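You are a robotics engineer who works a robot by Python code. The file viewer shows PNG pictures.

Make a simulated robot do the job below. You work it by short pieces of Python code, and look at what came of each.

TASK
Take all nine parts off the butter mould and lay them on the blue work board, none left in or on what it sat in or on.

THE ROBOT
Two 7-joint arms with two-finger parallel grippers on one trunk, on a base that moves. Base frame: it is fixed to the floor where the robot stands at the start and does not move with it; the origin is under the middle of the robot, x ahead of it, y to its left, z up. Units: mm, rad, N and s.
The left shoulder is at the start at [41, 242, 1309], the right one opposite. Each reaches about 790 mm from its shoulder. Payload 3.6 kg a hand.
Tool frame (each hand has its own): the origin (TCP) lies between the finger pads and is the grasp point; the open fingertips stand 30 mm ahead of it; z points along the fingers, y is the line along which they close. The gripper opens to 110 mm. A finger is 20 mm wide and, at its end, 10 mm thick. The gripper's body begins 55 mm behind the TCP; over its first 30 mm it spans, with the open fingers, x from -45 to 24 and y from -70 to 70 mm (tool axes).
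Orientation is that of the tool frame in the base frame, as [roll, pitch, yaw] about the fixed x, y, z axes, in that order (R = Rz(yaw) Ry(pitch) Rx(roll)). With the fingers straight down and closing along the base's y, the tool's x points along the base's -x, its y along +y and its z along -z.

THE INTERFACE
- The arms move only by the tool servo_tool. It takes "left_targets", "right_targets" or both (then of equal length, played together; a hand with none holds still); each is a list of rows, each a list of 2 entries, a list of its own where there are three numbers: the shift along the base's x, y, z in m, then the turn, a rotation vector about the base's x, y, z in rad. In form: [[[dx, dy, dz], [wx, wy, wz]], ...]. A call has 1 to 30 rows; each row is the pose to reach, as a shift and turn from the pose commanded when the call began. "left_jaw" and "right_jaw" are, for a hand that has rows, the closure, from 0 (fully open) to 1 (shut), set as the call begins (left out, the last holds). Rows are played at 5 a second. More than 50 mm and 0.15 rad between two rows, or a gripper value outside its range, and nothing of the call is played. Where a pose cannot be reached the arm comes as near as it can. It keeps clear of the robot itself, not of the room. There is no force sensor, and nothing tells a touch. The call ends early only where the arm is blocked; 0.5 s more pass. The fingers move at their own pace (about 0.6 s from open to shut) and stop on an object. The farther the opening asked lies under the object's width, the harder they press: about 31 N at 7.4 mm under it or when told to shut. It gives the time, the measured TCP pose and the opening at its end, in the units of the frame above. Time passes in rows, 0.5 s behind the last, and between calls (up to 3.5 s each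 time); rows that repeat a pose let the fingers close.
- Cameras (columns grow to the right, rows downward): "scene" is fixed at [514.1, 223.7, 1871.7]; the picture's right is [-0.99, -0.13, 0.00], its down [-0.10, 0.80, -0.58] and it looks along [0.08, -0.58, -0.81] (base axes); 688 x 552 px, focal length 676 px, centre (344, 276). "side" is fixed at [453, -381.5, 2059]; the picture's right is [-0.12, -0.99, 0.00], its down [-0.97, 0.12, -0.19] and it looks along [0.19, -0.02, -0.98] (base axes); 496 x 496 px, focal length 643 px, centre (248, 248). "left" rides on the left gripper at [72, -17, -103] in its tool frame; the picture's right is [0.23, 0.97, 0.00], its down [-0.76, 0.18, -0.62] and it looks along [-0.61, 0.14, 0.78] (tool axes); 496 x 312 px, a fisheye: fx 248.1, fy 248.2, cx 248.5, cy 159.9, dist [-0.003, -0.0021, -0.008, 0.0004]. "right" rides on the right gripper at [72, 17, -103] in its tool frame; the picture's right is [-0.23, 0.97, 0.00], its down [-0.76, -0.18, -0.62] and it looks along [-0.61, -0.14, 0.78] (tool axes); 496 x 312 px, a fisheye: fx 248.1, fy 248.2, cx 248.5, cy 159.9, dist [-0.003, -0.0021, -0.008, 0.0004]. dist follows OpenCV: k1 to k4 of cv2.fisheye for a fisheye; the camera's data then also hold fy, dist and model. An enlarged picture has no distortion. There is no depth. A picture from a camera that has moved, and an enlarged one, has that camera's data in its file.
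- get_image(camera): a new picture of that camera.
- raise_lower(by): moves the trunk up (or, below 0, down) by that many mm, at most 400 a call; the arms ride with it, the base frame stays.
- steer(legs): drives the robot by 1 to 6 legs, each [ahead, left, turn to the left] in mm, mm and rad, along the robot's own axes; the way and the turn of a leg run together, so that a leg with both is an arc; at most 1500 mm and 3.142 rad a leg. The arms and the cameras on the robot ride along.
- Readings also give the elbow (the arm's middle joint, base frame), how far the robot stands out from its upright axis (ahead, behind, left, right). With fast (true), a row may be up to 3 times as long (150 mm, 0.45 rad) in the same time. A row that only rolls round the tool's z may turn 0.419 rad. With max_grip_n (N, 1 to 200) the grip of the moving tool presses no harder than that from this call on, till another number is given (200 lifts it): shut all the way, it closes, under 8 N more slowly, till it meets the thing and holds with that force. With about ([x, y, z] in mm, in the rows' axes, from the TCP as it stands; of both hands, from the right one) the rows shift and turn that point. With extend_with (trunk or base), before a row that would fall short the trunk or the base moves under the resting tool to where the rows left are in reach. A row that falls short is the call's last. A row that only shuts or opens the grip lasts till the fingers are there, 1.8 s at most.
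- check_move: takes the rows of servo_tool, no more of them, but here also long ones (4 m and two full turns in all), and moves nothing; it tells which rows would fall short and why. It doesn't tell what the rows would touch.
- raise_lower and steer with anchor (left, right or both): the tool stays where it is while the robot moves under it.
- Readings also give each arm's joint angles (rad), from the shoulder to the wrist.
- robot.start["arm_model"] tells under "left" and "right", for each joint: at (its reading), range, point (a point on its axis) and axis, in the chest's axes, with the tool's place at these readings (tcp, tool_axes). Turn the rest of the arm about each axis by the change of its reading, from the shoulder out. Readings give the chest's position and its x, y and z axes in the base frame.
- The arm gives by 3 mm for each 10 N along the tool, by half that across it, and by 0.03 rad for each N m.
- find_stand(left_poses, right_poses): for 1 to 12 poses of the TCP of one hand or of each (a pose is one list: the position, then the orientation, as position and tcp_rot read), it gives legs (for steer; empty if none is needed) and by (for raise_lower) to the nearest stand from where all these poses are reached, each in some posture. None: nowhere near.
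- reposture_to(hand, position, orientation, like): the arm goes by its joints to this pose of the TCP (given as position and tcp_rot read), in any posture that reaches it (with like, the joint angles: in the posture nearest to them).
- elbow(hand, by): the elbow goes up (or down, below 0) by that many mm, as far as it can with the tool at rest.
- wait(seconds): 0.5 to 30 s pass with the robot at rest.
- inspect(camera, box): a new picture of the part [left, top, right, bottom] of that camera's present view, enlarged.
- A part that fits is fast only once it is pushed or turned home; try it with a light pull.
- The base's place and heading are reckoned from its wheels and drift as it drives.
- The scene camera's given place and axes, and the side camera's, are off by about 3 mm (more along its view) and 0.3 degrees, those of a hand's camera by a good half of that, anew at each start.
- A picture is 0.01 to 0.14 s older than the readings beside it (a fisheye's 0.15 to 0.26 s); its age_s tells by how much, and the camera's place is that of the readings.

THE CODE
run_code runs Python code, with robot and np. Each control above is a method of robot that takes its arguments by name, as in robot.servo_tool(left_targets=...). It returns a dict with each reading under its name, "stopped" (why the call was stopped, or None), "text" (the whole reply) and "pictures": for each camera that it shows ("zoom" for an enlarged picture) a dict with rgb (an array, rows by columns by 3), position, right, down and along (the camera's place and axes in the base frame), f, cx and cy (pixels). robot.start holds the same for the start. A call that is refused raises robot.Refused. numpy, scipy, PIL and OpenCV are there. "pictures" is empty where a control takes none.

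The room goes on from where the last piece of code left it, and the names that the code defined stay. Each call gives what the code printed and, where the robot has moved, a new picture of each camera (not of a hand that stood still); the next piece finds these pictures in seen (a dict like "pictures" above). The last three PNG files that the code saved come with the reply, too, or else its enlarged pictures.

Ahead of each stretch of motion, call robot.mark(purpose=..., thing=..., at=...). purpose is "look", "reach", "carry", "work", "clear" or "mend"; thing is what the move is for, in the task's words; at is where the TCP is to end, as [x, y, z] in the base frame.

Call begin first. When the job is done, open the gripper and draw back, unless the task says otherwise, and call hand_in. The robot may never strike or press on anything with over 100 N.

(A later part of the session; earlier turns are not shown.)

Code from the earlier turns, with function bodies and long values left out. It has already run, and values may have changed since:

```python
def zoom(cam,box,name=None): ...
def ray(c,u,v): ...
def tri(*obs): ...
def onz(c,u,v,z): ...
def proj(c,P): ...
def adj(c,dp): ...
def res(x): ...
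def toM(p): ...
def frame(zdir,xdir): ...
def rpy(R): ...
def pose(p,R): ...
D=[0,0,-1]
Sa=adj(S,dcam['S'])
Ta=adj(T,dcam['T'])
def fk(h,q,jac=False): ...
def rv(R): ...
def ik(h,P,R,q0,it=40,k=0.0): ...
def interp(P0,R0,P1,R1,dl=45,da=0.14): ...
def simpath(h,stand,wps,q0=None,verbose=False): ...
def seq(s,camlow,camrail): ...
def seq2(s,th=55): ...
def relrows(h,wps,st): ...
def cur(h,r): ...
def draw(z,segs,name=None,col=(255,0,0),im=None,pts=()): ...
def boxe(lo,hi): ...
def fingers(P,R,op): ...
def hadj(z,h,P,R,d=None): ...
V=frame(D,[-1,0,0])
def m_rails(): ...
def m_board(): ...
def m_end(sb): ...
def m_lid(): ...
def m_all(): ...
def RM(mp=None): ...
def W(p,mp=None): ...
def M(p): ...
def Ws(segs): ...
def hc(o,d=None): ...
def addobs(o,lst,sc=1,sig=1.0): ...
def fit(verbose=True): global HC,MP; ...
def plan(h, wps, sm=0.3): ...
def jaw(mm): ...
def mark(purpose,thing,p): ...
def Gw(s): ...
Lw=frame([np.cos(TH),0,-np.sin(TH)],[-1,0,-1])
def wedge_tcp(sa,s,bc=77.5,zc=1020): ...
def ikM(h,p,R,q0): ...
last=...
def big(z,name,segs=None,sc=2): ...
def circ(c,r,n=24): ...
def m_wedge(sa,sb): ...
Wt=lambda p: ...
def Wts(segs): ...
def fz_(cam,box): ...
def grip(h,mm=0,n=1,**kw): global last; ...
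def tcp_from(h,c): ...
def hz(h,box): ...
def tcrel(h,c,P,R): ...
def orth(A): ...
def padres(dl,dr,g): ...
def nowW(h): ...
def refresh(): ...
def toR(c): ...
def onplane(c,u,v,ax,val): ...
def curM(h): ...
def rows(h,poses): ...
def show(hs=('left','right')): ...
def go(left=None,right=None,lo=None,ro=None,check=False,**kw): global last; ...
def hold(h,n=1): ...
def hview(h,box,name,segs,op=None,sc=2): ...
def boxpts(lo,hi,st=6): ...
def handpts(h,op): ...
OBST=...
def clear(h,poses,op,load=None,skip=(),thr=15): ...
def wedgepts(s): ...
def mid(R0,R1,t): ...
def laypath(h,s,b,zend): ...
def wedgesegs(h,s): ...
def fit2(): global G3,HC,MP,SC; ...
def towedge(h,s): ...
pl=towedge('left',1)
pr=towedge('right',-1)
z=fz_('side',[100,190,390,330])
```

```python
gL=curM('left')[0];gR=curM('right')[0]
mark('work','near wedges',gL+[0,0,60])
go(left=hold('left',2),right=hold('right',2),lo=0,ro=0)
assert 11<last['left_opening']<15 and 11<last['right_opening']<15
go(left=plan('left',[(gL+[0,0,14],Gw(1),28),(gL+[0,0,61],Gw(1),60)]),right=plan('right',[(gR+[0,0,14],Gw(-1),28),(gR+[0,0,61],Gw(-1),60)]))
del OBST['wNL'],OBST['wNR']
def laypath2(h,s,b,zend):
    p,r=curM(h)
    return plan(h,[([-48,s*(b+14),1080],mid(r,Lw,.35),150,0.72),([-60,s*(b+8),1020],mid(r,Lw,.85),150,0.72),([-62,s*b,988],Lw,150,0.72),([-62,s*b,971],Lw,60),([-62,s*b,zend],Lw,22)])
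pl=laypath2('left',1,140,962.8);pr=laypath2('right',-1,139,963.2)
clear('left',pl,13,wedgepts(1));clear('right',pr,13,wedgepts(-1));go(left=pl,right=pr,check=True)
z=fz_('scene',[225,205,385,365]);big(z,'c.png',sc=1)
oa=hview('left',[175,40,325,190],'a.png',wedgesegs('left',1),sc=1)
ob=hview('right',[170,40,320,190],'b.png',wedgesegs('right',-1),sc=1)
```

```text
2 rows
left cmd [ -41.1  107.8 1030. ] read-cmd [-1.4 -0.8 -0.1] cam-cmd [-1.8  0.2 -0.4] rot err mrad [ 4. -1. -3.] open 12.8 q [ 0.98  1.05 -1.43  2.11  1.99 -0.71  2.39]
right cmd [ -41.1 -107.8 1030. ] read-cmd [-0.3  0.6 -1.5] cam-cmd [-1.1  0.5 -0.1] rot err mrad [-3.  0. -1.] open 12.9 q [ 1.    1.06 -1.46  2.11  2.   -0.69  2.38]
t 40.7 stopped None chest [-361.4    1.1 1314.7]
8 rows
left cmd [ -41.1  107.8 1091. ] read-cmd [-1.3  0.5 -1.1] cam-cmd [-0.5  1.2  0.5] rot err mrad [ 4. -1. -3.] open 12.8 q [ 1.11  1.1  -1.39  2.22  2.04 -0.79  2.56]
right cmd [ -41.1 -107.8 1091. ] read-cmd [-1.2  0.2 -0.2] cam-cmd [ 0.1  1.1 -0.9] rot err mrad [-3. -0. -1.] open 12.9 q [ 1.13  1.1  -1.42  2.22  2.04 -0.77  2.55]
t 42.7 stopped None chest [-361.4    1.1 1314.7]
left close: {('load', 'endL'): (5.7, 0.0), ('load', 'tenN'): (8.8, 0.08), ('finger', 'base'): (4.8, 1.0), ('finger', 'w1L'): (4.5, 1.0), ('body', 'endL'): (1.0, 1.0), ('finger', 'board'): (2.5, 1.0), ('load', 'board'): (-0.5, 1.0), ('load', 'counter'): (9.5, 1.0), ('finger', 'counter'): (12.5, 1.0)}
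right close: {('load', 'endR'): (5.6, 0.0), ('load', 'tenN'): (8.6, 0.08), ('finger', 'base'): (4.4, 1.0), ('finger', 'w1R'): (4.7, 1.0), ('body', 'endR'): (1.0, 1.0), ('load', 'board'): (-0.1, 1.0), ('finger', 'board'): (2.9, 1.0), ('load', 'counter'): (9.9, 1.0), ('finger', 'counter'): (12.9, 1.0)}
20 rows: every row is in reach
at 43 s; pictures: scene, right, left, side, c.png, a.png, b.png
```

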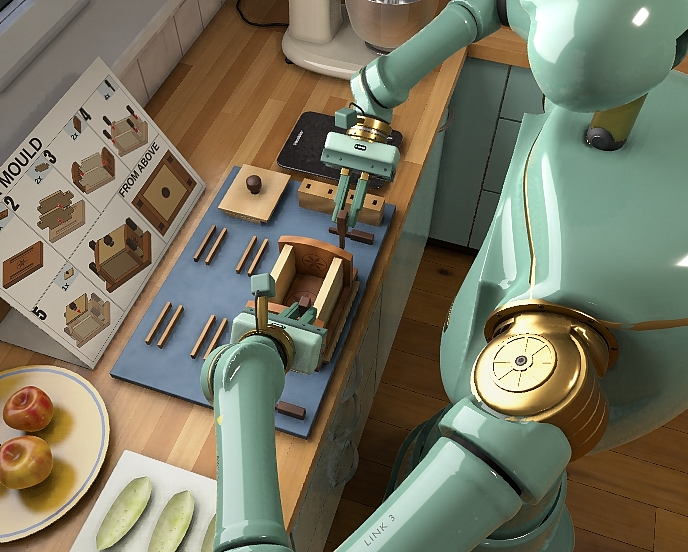

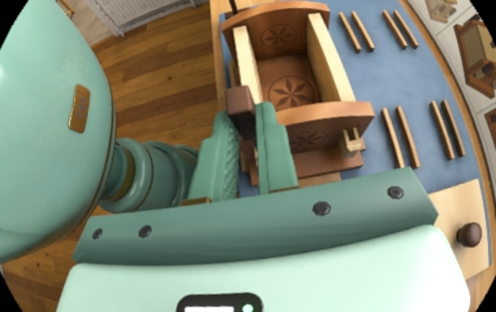

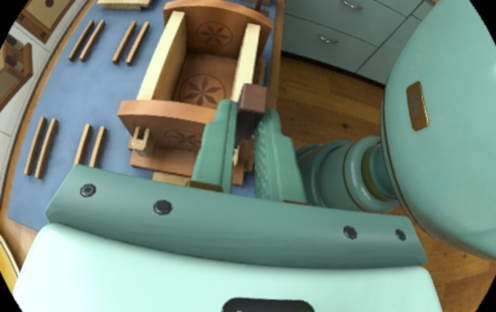

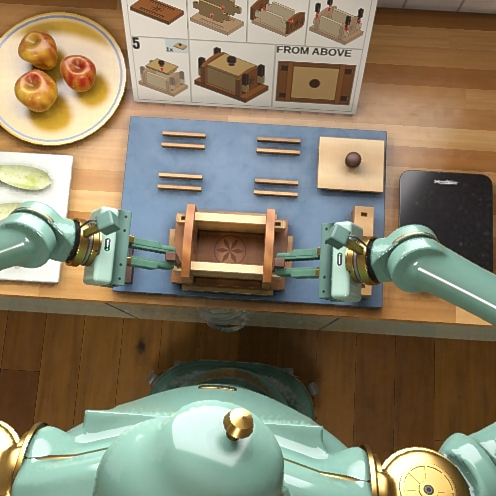

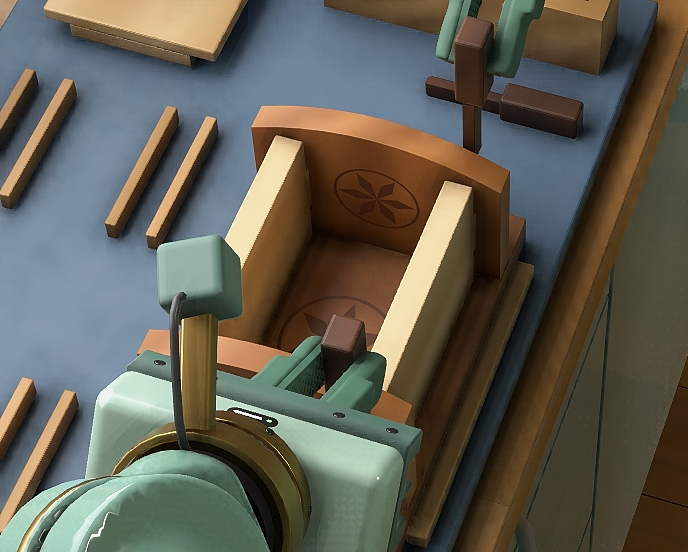

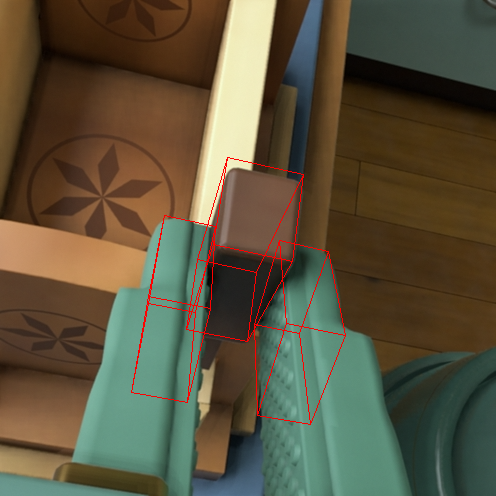

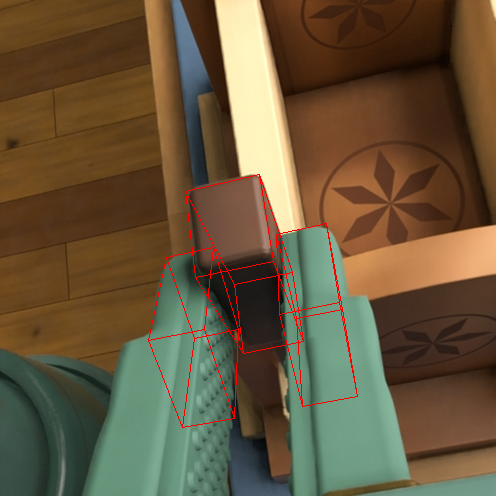

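```python
def handpts(h,op):
    s=1 if h=='right' else -1;d={}
    d['finger']=np.vstack([boxpts([-10,op/2,5],[10,op/2+11,30],4),boxpts([-10,-op/2-11,5],[10,-op/2,30],4),boxpts([-13,op/2,-55],[13,op/2+20,5]),boxpts([-13,-op/2-20,-55],[13,-op/2,5])])
    d['body']=np.vstack([boxpts([-30,-71,-85],[25,71,-55],6),boxpts([-32,-71,-135],[32,71,-85],10),boxpts([-62,-24,-125],[-27,24,-80],8),boxpts([-46,-24,-85],[-27,24,-55],8),boxpts([-48,-48,-235],[48,48,-135],12)])
    d['cam']=boxpts([52,s*17-22,-135],[100,s*17+22,-85],10);return d
pl=laypath2('left',1,141,962.8);pr=laypath2('right',-1,139.5,963.2)
clear('left',pl,13,wedgepts(1));clear('right',pr,13,wedgepts(-1))
print([onplane(fz_('side',[100,190,390,330]),0,0,2,930)][:0])
zz=toR(fz_('side',[100,190,390,330]));big(zz,'c.png',sc=2)
```

```text
left close: {('load', 'endL'): (5.8, 0.0), ('load', 'tenN'): (8.9, 0.08), ('finger', 'w1L'): (4.3, 1.0), ('finger', 'base'): (5.5, 1.0), ('body', 'endL'): (7.0, 1.0), ('finger', 'board'): (2.5, 1.0), ('load', 'board'): (-0.5, 1.0), ('load', 'counter'): (9.5, 1.0), ('finger', 'counter'): (12.5, 1.0)}
right close: {('load', 'endR'): (5.7, 0.0), ('load', 'tenN'): (8.6, 0.08), ('finger', 'base'): (4.7, 1.0), ('finger', 'w1R'): (4.6, 1.0), ('body', 'endR'): (7.0, 1.0), ('load', 'board'): (-0.1, 1.0), ('finger', 'board'): (2.9, 1.0), ('load', 'counter'): (9.9, 1.0), ('finger', 'counter'): (12.9, 1.0)}
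[]
at 43 s; pictures: c.png
```

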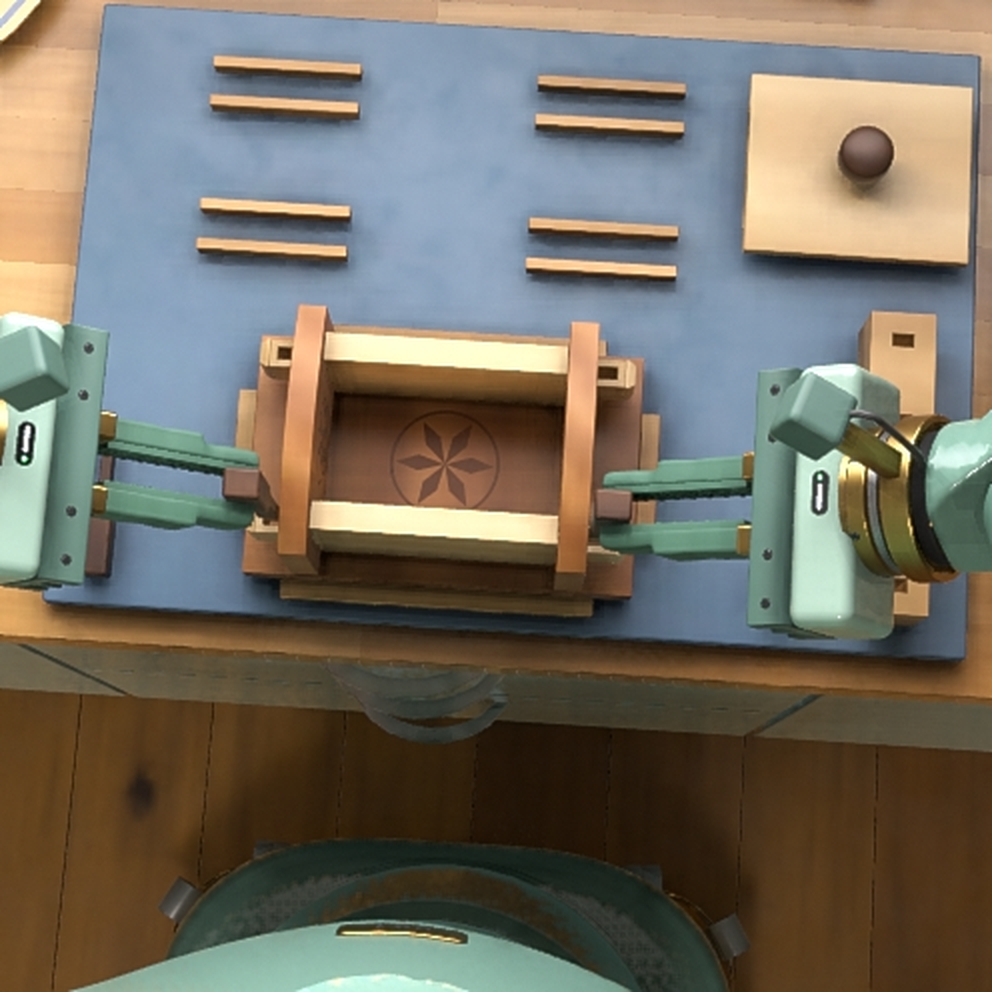

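```python
mark('carry','near wedges',pl[-1][0]);go(left=pl,right=pr)
oa=hview('left',[175,40,325,190],'a.png',wedgesegs('left',1)+m_board(),sc=1)
ob=hview('right',[170,40,320,190],'b.png',wedgesegs('right',-1)+m_board(),sc=1)
z=fz_('side',[100,190,390,330]);big(z,'c.png',sc=2)
```

```text
20 rows
left cmd [-62.  141.  962.8] read-cmd [ 1.  -0.5  0.2] cam-cmd [0.5 0.7 0.8] rot err mrad [ 1. -5.  2.] open 12.8 q [ 1.15  0.68 -1.96  2.38  0.85 -1.96  2.52]
right cmd [ -62.  -139.5  963.2] read-cmd [-1.3 -0.3  0. ] cam-cmd [-0.2  1.2 -0. ] rot err mrad [ 2. -5.  4.] open 12.9 q [ 1.17  0.67 -1.98  2.38  0.85 -1.94  2.53]
t 47.0 stopped None chest [-361.7   -0.2 1313.6]
at 47 s; pictures: scene, right, left, side, a.png, b.png, c.png
```

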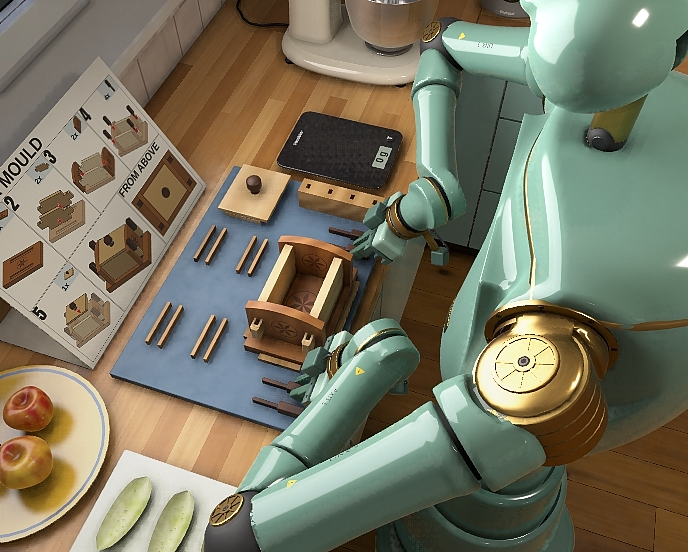

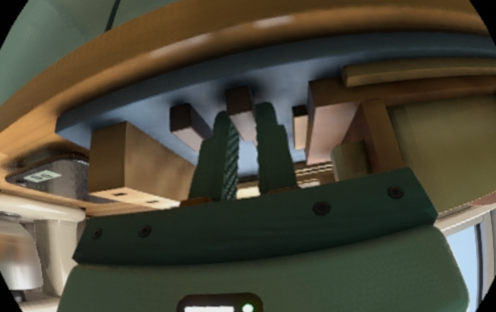

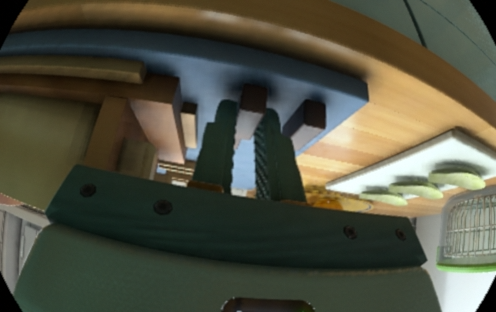

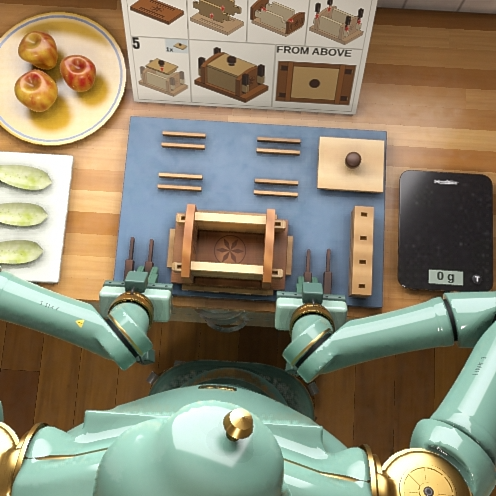

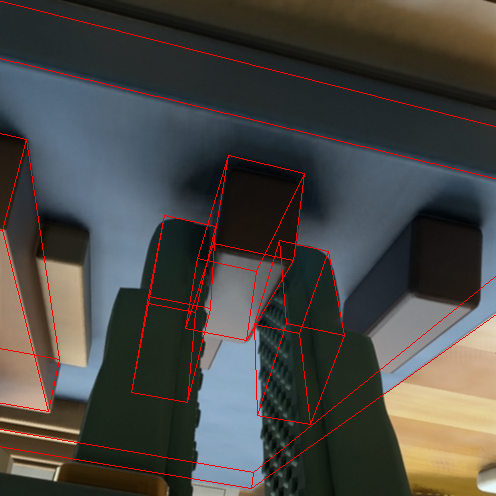

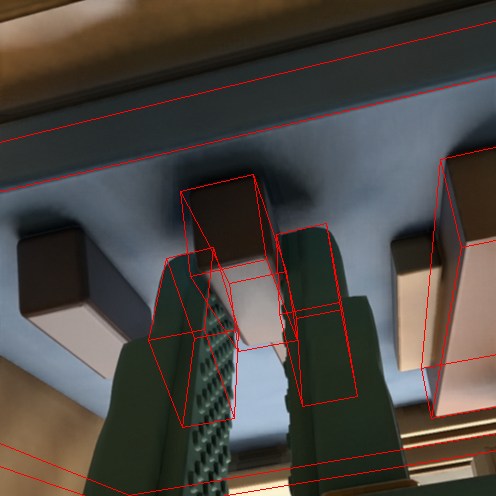

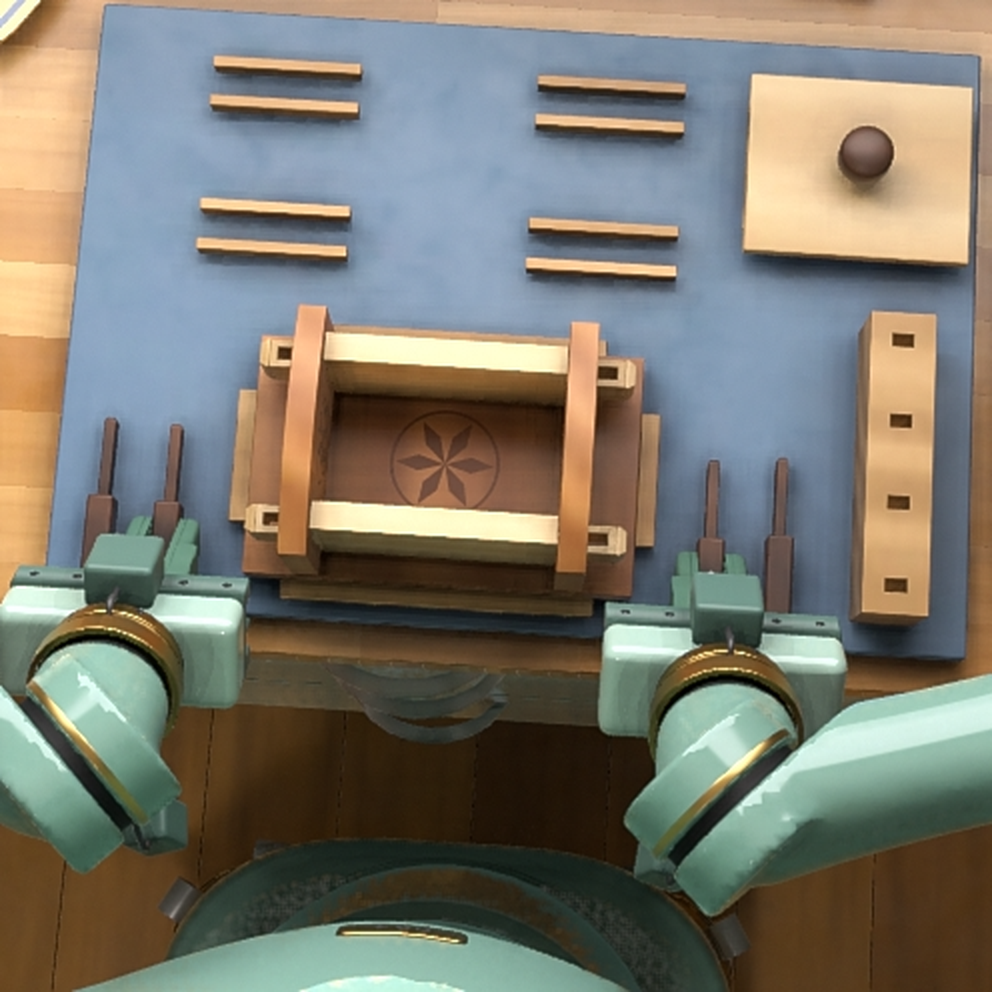

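```python
OBST['w2L']=([-72,133,930],[18,149,947]);OBST['w2R']=([-72,-147,930],[18,-132,947])
RL={'left':frame(D,[0,1,0]),'right':frame(D,[0,-1,0])}
p,r=curM('right')
pr=plan('right',[(p+[-6,-2,28],r,90),([-52,-135,1050],mid(r,V,.5),170),([-5,-70,1078],V,170),([0.5,-67.3,1060],V,120),([0.5,-67.3,1015],V,80)])
p,r=curM('left')
pl=plan('left',[(p+[-6,2,28],r,90),([-52,148,1050],mid(r,V,.5),170),([-10,135,1082],V,120)])
clear('left',pl,26);clear('right',pr,26);go(left=pl,right=pr,check=True)
def simnow(h,wps):
    q=np.array(last[h+'_joint angles']);P,R=curM(h)
    for p,r in wps:
        for Pk,Rk in interp(P,R,np.array(p,float),r):q,e=ikM(h,Pk,Rk,q)
        P,R=np.array(p,float),r;print(p,'err %.1f'%e,q)
ww=[([0,67,1080],V),([0,108,1015],V),([122,-74,1040],RL['left']),([122,-74,997],RL['left']),([42,0,1010],RL['left']),([202,100,997],RL['left'])]
simnow('left',ww);go(left=[(np.array(p,float),r) for p,r in ww],check=True)
ww=[([0,-67,1080],V),([0,-108,1015],V),([202,-74,1050],RL['right']),([202,-74,997],RL['right'])]
go(right=[(np.array(p,float),r) for p,r in ww],check=True)
```

```text
left close: {('finger', 'board'): (8.5, 0.0), ('finger', 'base'): (7.4, 0.0), ('finger', 'tenN'): (12.5, 0.0), ('finger', 'w1L'): (2.0, 0.06), ('finger', 'w2L'): (4.0, 0.06), ('body', 'endL'): (8.3, 0.0)}
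right close: {('finger', 'board'): (8.9, 0.0), ('finger', 'base'): (5.9, 0.0), ('finger', 'tenN'): (11.0, 0.0), ('finger', 'w1R'): (1.6, 0.04), ('finger', 'w2R'): (4.6, 0.04), ('body', 'endR'): (8.4, 0.0), ('finger', 'endR'): (5.2, 0.78)}
12 rows: every row is in reach
[0, 67, 1080] err 0.0 [ 1.7   0.43 -1.79  1.95  2.05 -1.64  2.  ]
[0, 108, 1015] err 0.0 [ 1.54  0.55 -1.82  1.96  1.85 -1.58  1.92]
[122, -74, 1040] err 0.0 [ 1.46 -0.16 -1.58  0.89  1.98 -1.79  0.04]
[122, -74, 997] err 0.0 [ 1.38 -0.2  -1.61  0.8   1.9  -1.69 -0.04]
[42, 0, 1010] err 0.0 [ 1.43  0.2  -1.68  1.56  1.9  -1.71  0.34]
[202, 100, 997] err 0.0 [ 1.39  0.13 -1.54  0.79  1.92 -1.68 -0.39]
6 rows: every row is in reach
4 rows: every row is in reach
at 47 s; pictures: scene, side
```

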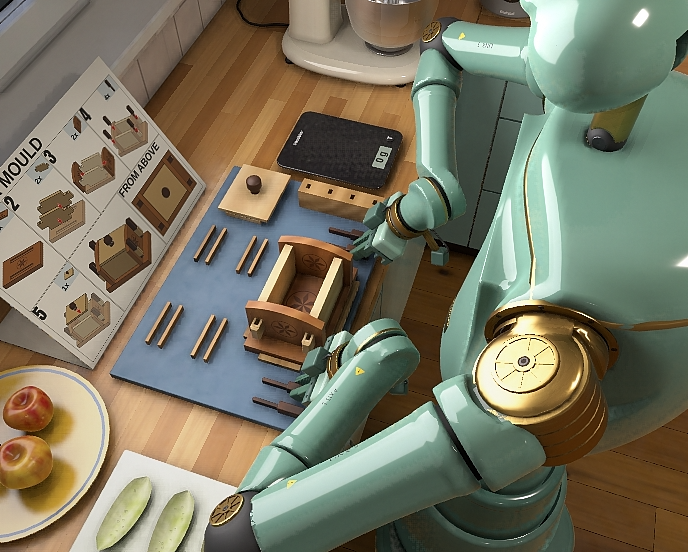

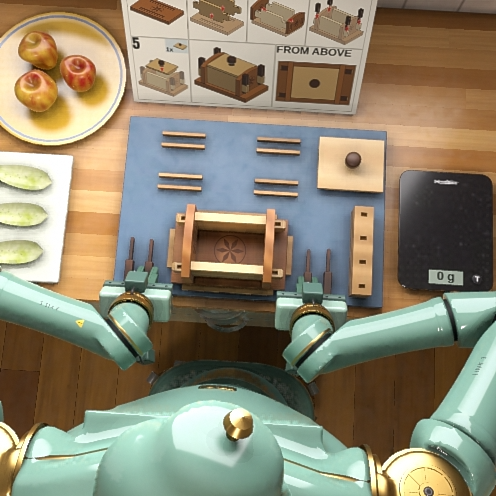

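```python
p,r=curM('right')
pr=plan('right',[(p+[-5,0,28],r,90),([-52,-137,1050],mid(r,V,.5),170),([-5,-69,1084],V,170),([0.5,-67.3,1066],V,100),([0.5,-67.3,1015],V,75)])
p,r=curM('left')
pl=plan('left',[(p+[-5,0,28],r,90),([-52,146,1050],mid(r,V,.5),170),([-10,135,1082],V,120)])
clear('left',pl,24);clear('right',pr,24)
mark('clear','near wedges',p+[-5,0,28]);go(left=hold('left'),right=hold('right'),lo=24,ro=24)
mark('reach','right end wall',pr[-1][0]);go(left=pl,right=pr)
ob=hview('right',[160,0,340,180],'b.png',m_end(-1)+m_board())
oa=hview('left',[60,0,290,200],'a.png',m_end(1)+m_board())
z=fz_('scene',[225,195,395,365]);big(z,'c.png',sc=1)
```

```text
left close: {('finger', 'board'): (8.5, 0.0), ('finger', 'base'): (8.0, 0.0), ('finger', 'tenN'): (13.0, 0.0), ('finger', 'w1L'): (4.0, 0.06), ('finger', 'w2L'): (4.0, 0.06), ('body', 'endL'): (8.1, 0.0)}
right close: {('finger', 'board'): (8.9, 0.0), ('finger', 'base'): (6.5, 0.03), ('finger', 'tenN'): (11.4, 0.1), ('finger', 'w1R'): (3.5, 0.0), ('finger', 'w2R'): (4.5, 0.03), ('body', 'endR'): (8.2, 0.0), ('finger', 'endR'): (4.6, 0.79)}
1 rows
left cmd [-62.  141.  962.8] read-cmd [-0.3  0.1 -1. ] cam-cmd [-1.  -1.3 -1.1] rot err mrad [ 9. -1.  3.] open 24.0 q [ 1.15  0.67 -1.96  2.38  0.86 -1.97  2.53]
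right cmd [ -62.  -139.5  963.2] read-cmd [-0.7 -0.6 -1.5] cam-cmd [-0.4  0.5 -1.5] rot err mrad [-2.  3.  2.] open 23.8 q [ 1.17  0.67 -1.98  2.38  0.86 -1.94  2.52]
t 47.8 stopped None chest [-361.5   -0.2 1313.4]
13 rows
left cmd [ -10.  135. 1082.] read-cmd [-1.2  0.9 -1.1] cam-cmd [-1.6  1.6 -0.5] rot err mrad [ 1. -2. -5.] open 24.0 q [ 1.55  0.68 -1.62  2.1   2.04 -1.83  2.  ]
right cmd [   0.5  -67.3 1015. ] read-cmd [-1.  -0.1 -2. ] cam-cmd [ 0.3  0.5 -0.5] rot err mrad [ 1. -3.  2.] open 23.8 q [ 1.39  0.45 -1.65  1.9   1.85 -1.77  2.02]
t 50.8 stopped None chest [-360.9    1.1 1314.3]
at 51 s; pictures: scene, right, left, side, b.png, a.png, c.png
```

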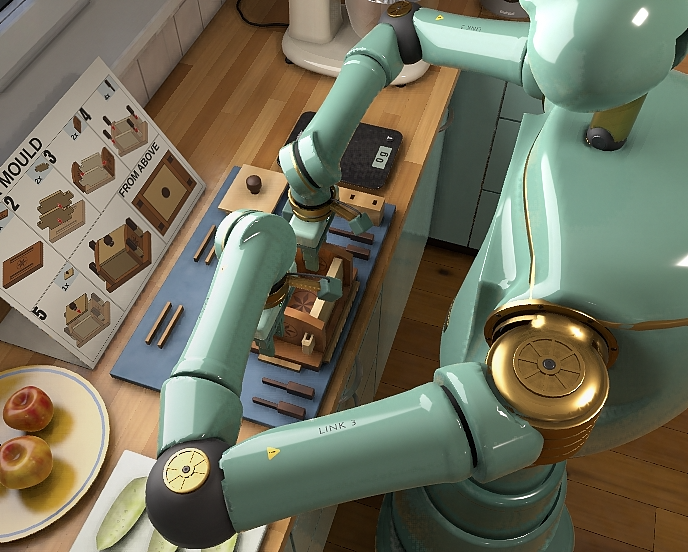

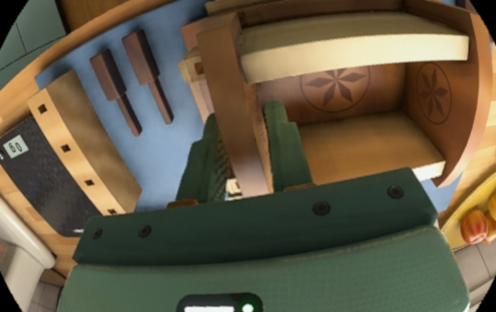

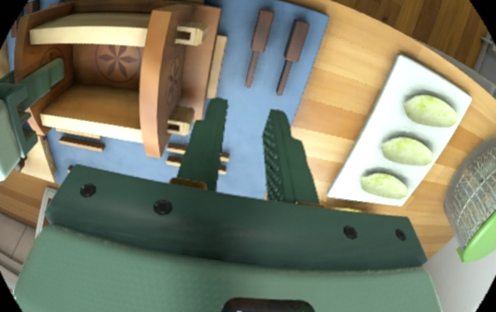

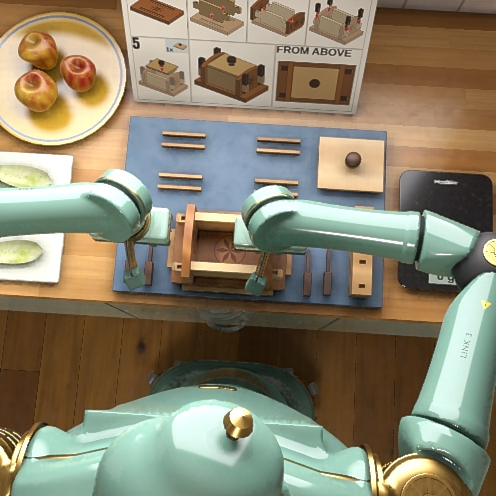

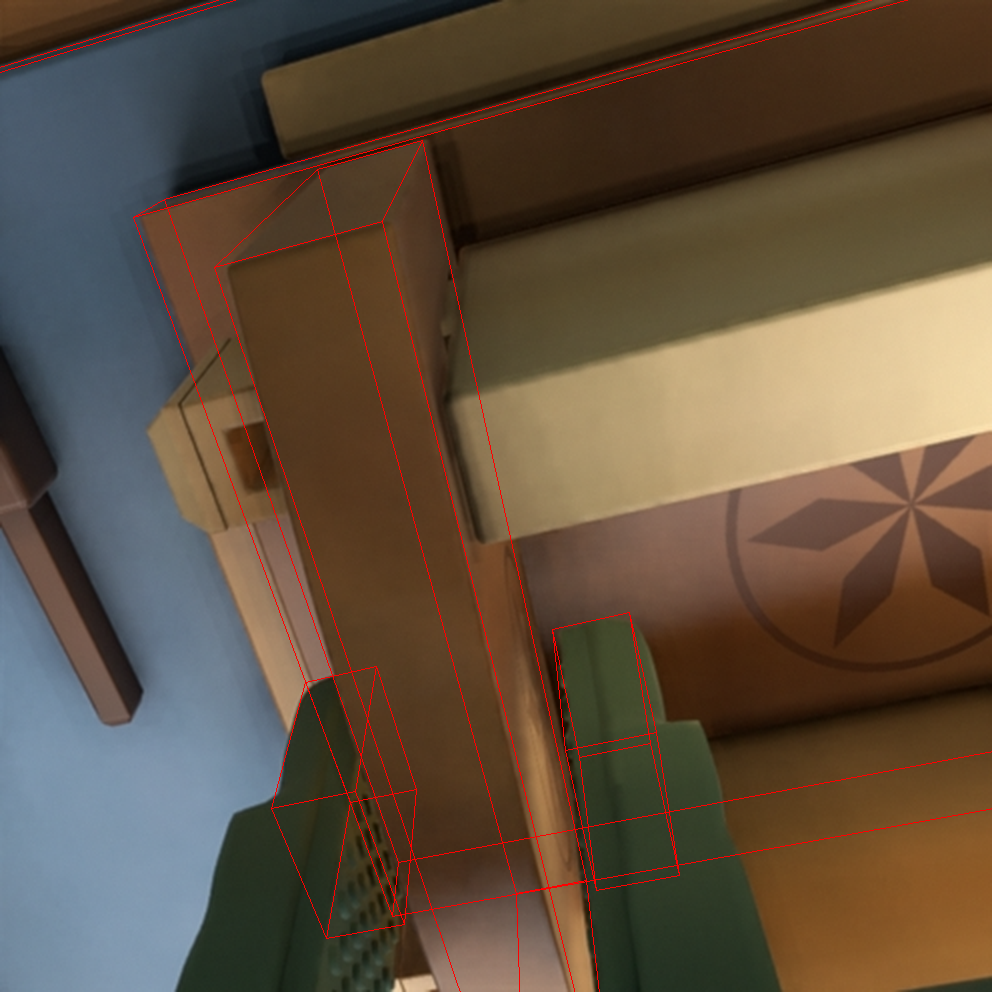

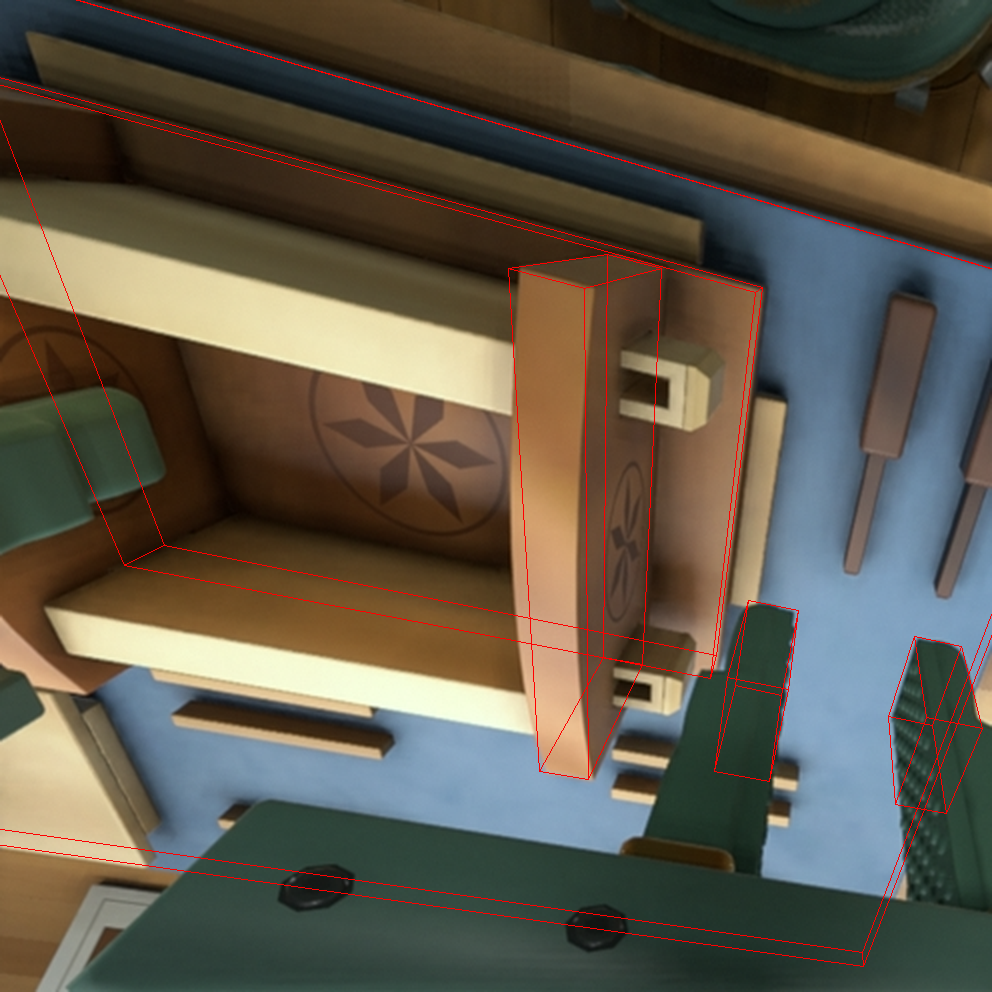

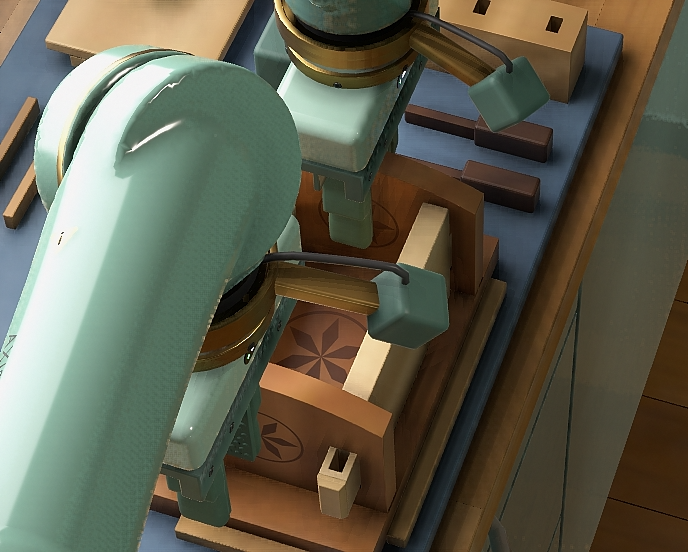

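```python
mark('work','right end wall',[0.5,-109,1015])
go(right=[(np.array([0.5,-66.9,1015]),V)]*2,ro=0)
assert 11<last['right_opening']<15
go(right=plan('right',[([0.5,-77,1015.2],V,22),([0.5,-109,1015.4],V,40)]))
def endsegs(p,r,g=1015,t=6.6):
    sg=boxe([-61.6,-t,948-g],[61.6,t,1017.6-g]);f=lambda X:p+r@(V.T@X);return [(f(a),f(b)) for a,b in sg]
def actual(o):return M(o['P']),RM().T@o['R']
ob=hz('right',[160,0,400,200]);big(hc(ob),'b.png',Ws(endsegs(*actual(ob))+m_board()))
z=fz_('side',[200,170,340,310]);big(z,'c.png',sc=1)
```

```text
2 rows
right cmd [   0.5  -66.9 1015. ] read-cmd [-1.8 -0.3 -1.4] cam-cmd [ 0.4 -0.4 -1.5] rot err mrad [-0. -3.  2.] open 13.5 q [ 1.39  0.44 -1.65  1.9   1.85 -1.77  2.02]
t 51.9 stopped None chest [-360.8    1.  1314.3]
8 rows
right cmd [   0.5 -109.  1015.4] read-cmd [-0.9  0.9 -1.1] cam-cmd [-1.6  0.7 -1.2] rot err mrad [ 2. -2.  2.] open 13.5 q [ 1.39  0.58 -1.65  1.97  1.84 -1.76  1.96]
t 53.8 stopped None chest [-360.8    1.  1314.3]
at 54 s; pictures: scene, right, side, b.png, c.png
```

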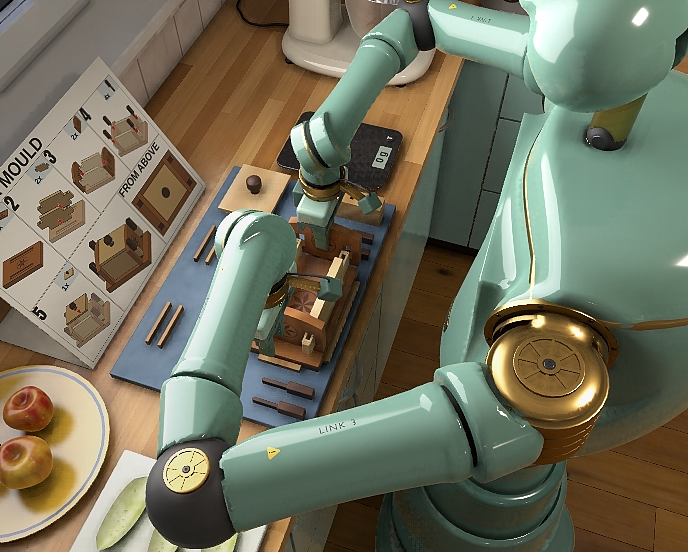

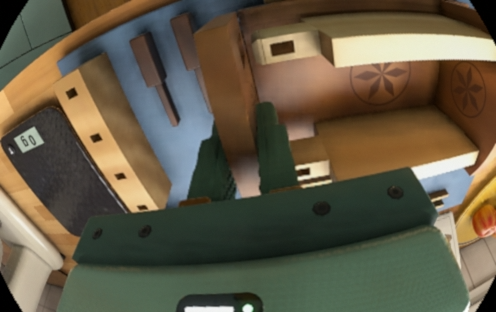

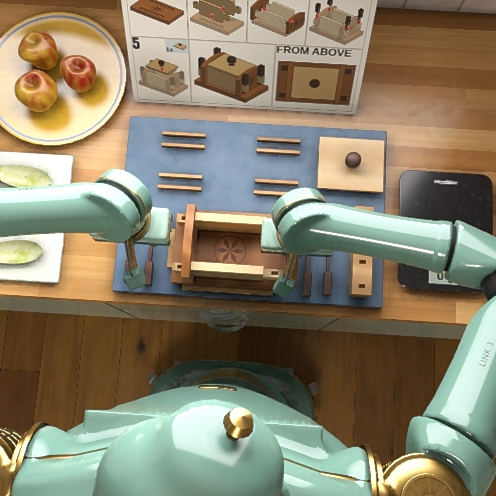

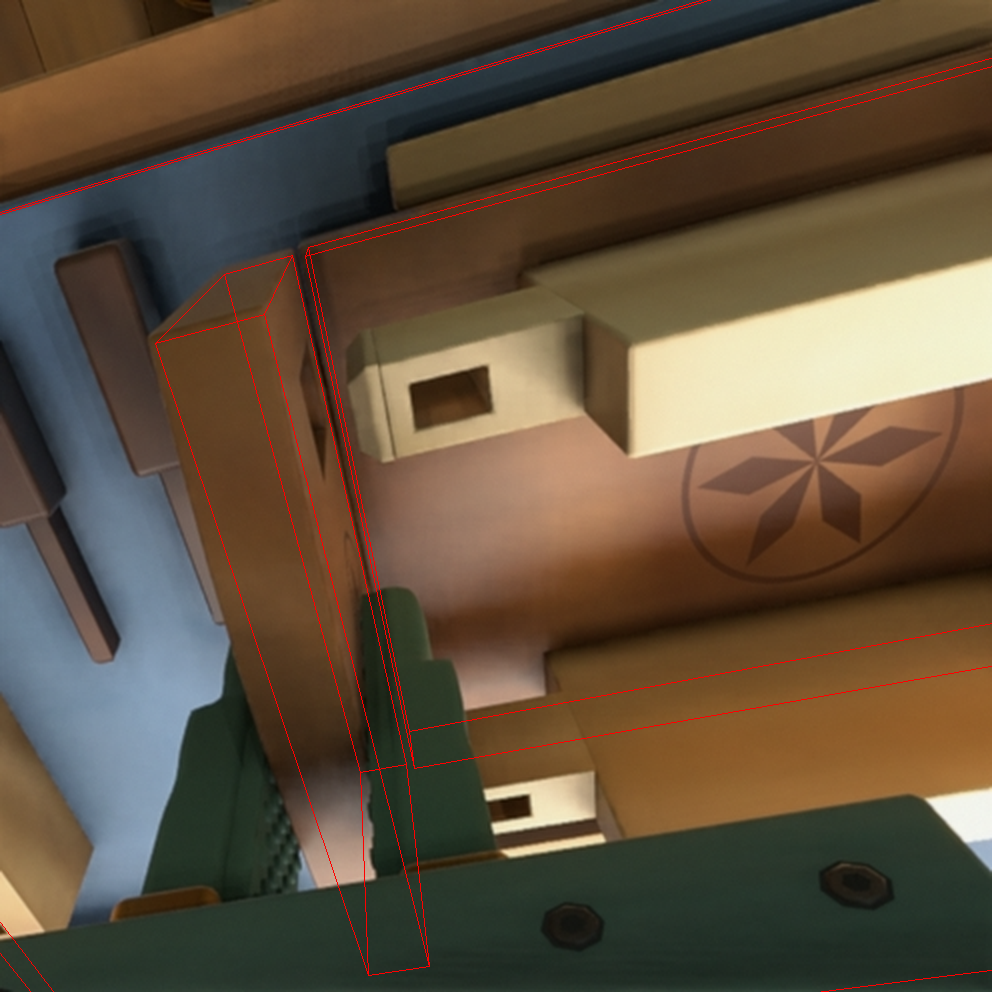

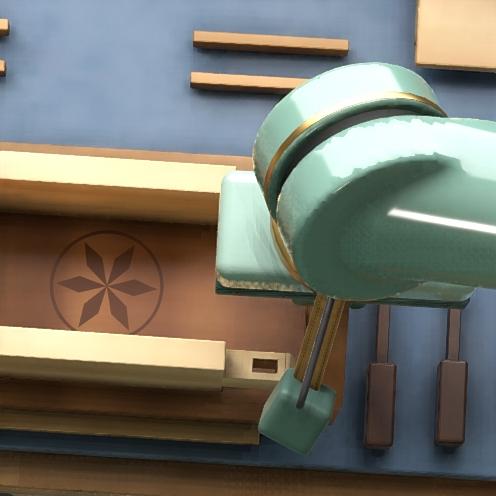

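```python
del OBST['endR']
endload=boxpts([-62,-7,-16],[62,7,67],5)
pr=plan('right',[([25,-116,1050],V,150),([125,-105,1052],mid(V,RL['right'],.35),170,0.72),([200,-75,1040],RL['right'],170,0.72),([202.3,-74,1015],RL['right'],60)])
pl=plan('left',[('hold',0.8),([0.8,66.2,1076],V,120),([0.8,66.2,1015],V,70)])
clear('right',pr,13.5,endload);clear('left',pl,24);go(left=pl,right=pr,check=True)
```

```text
right close: {('load', 'base'): (6.9, 0.0), ('load', 'tenF'): (7.3, 0.0), ('load', 'tenN'): (7.3, 0.0), ('finger', 'tenF'): (12.5, 0.05), ('body', 'sheet'): (-15.3, 1.0), ('load', 'lid'): (11.2, 1.0), ('load', 'rRF1'): (6.0, 1.0), ('load', 'rRF2'): (6.2, 1.0)}
left close: {('finger', 'endL'): (4.2, 0.67)}
17 rows: every row is in reach
at 54 s; pictures: scene, side
```

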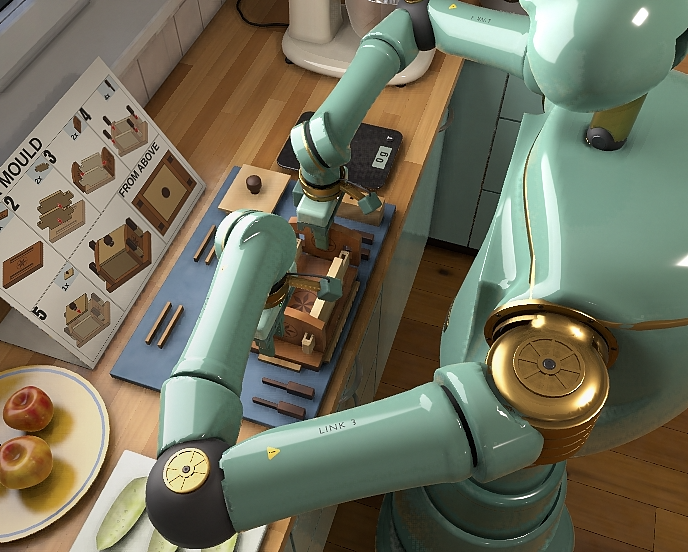

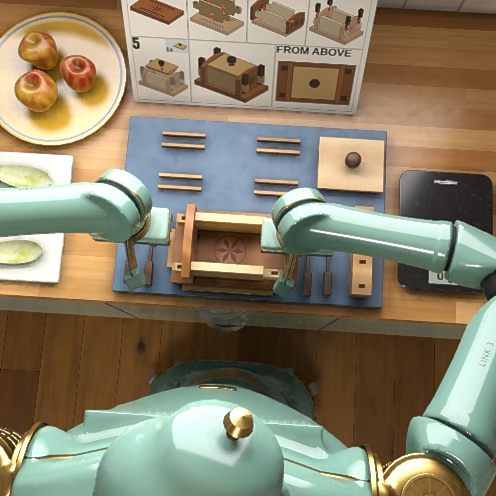

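```python
SS=toR(Sa);TT=toR(Ta)
bl=M(tri((SS,95,368),(TT,132,102))[0]);br=M(tri((SS,207,186),(TT,359,113))[0]);print(bl,br)
print('top',onplane(SS,98,58,1,br[1]))
print('picture corner',M(tri((SS,167,150),(TT,356,64))[0]), M(tri((SS,59,296),(TT,137,38))[0]))
```

```text
[272.36 203.82 930.98] [ 286.73 -223.71  908.86]
top [ 439.88 -223.71 1166.75]
picture corner [ 335.74 -199.88 1010.03] [ 313.85  171.59 1073.48]
at 54 s; pictures: none, as the robot has not moved
```

```python
OBST['sheet']=([275,-240,918],[460,230,990]);OBST['sheet2']=([315,-240,990],[460,230,1180])
mark('carry','right end wall',[202.3,-74,997]);go(left=pl,right=pr)
ob=hz('right',[180,0,340,160]);big(hc(ob),'b.png',Ws(endsegs(*(lambda p,r:(p,r))(*actual(ob)),g=1014)+m_rails()))
big(hc(ob),'a.png')
oa=hview('left',[160,0,340,180],'c.png',m_end(1)+m_board())
```

```text
17 rows
left cmd [   0.8   66.2 1015. ] read-cmd [-0.2  0.9 -0.7] cam-cmd [-0.3 -0.1 -0.1] rot err mrad [ 4.  1. -4.] open 24.0 q [ 1.41  0.44 -1.67  1.89  1.86 -1.76  2.02]
right cmd [ 202.3  -74.  1015. ] read-cmd [-1.  -0.2  0.2] cam-cmd [-0.6  1.4 -0.3] rot err mrad [ 1. -1. -4.] open 13.5 q [ 1.33  0.07 -1.3   0.78  1.77 -1.85 -0.3 ]
t 57.6 stopped None chest [-360.2    0.3 1313.3]
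at 58 s; pictures: scene, right, left, side, b.png, a.png, c.png
```

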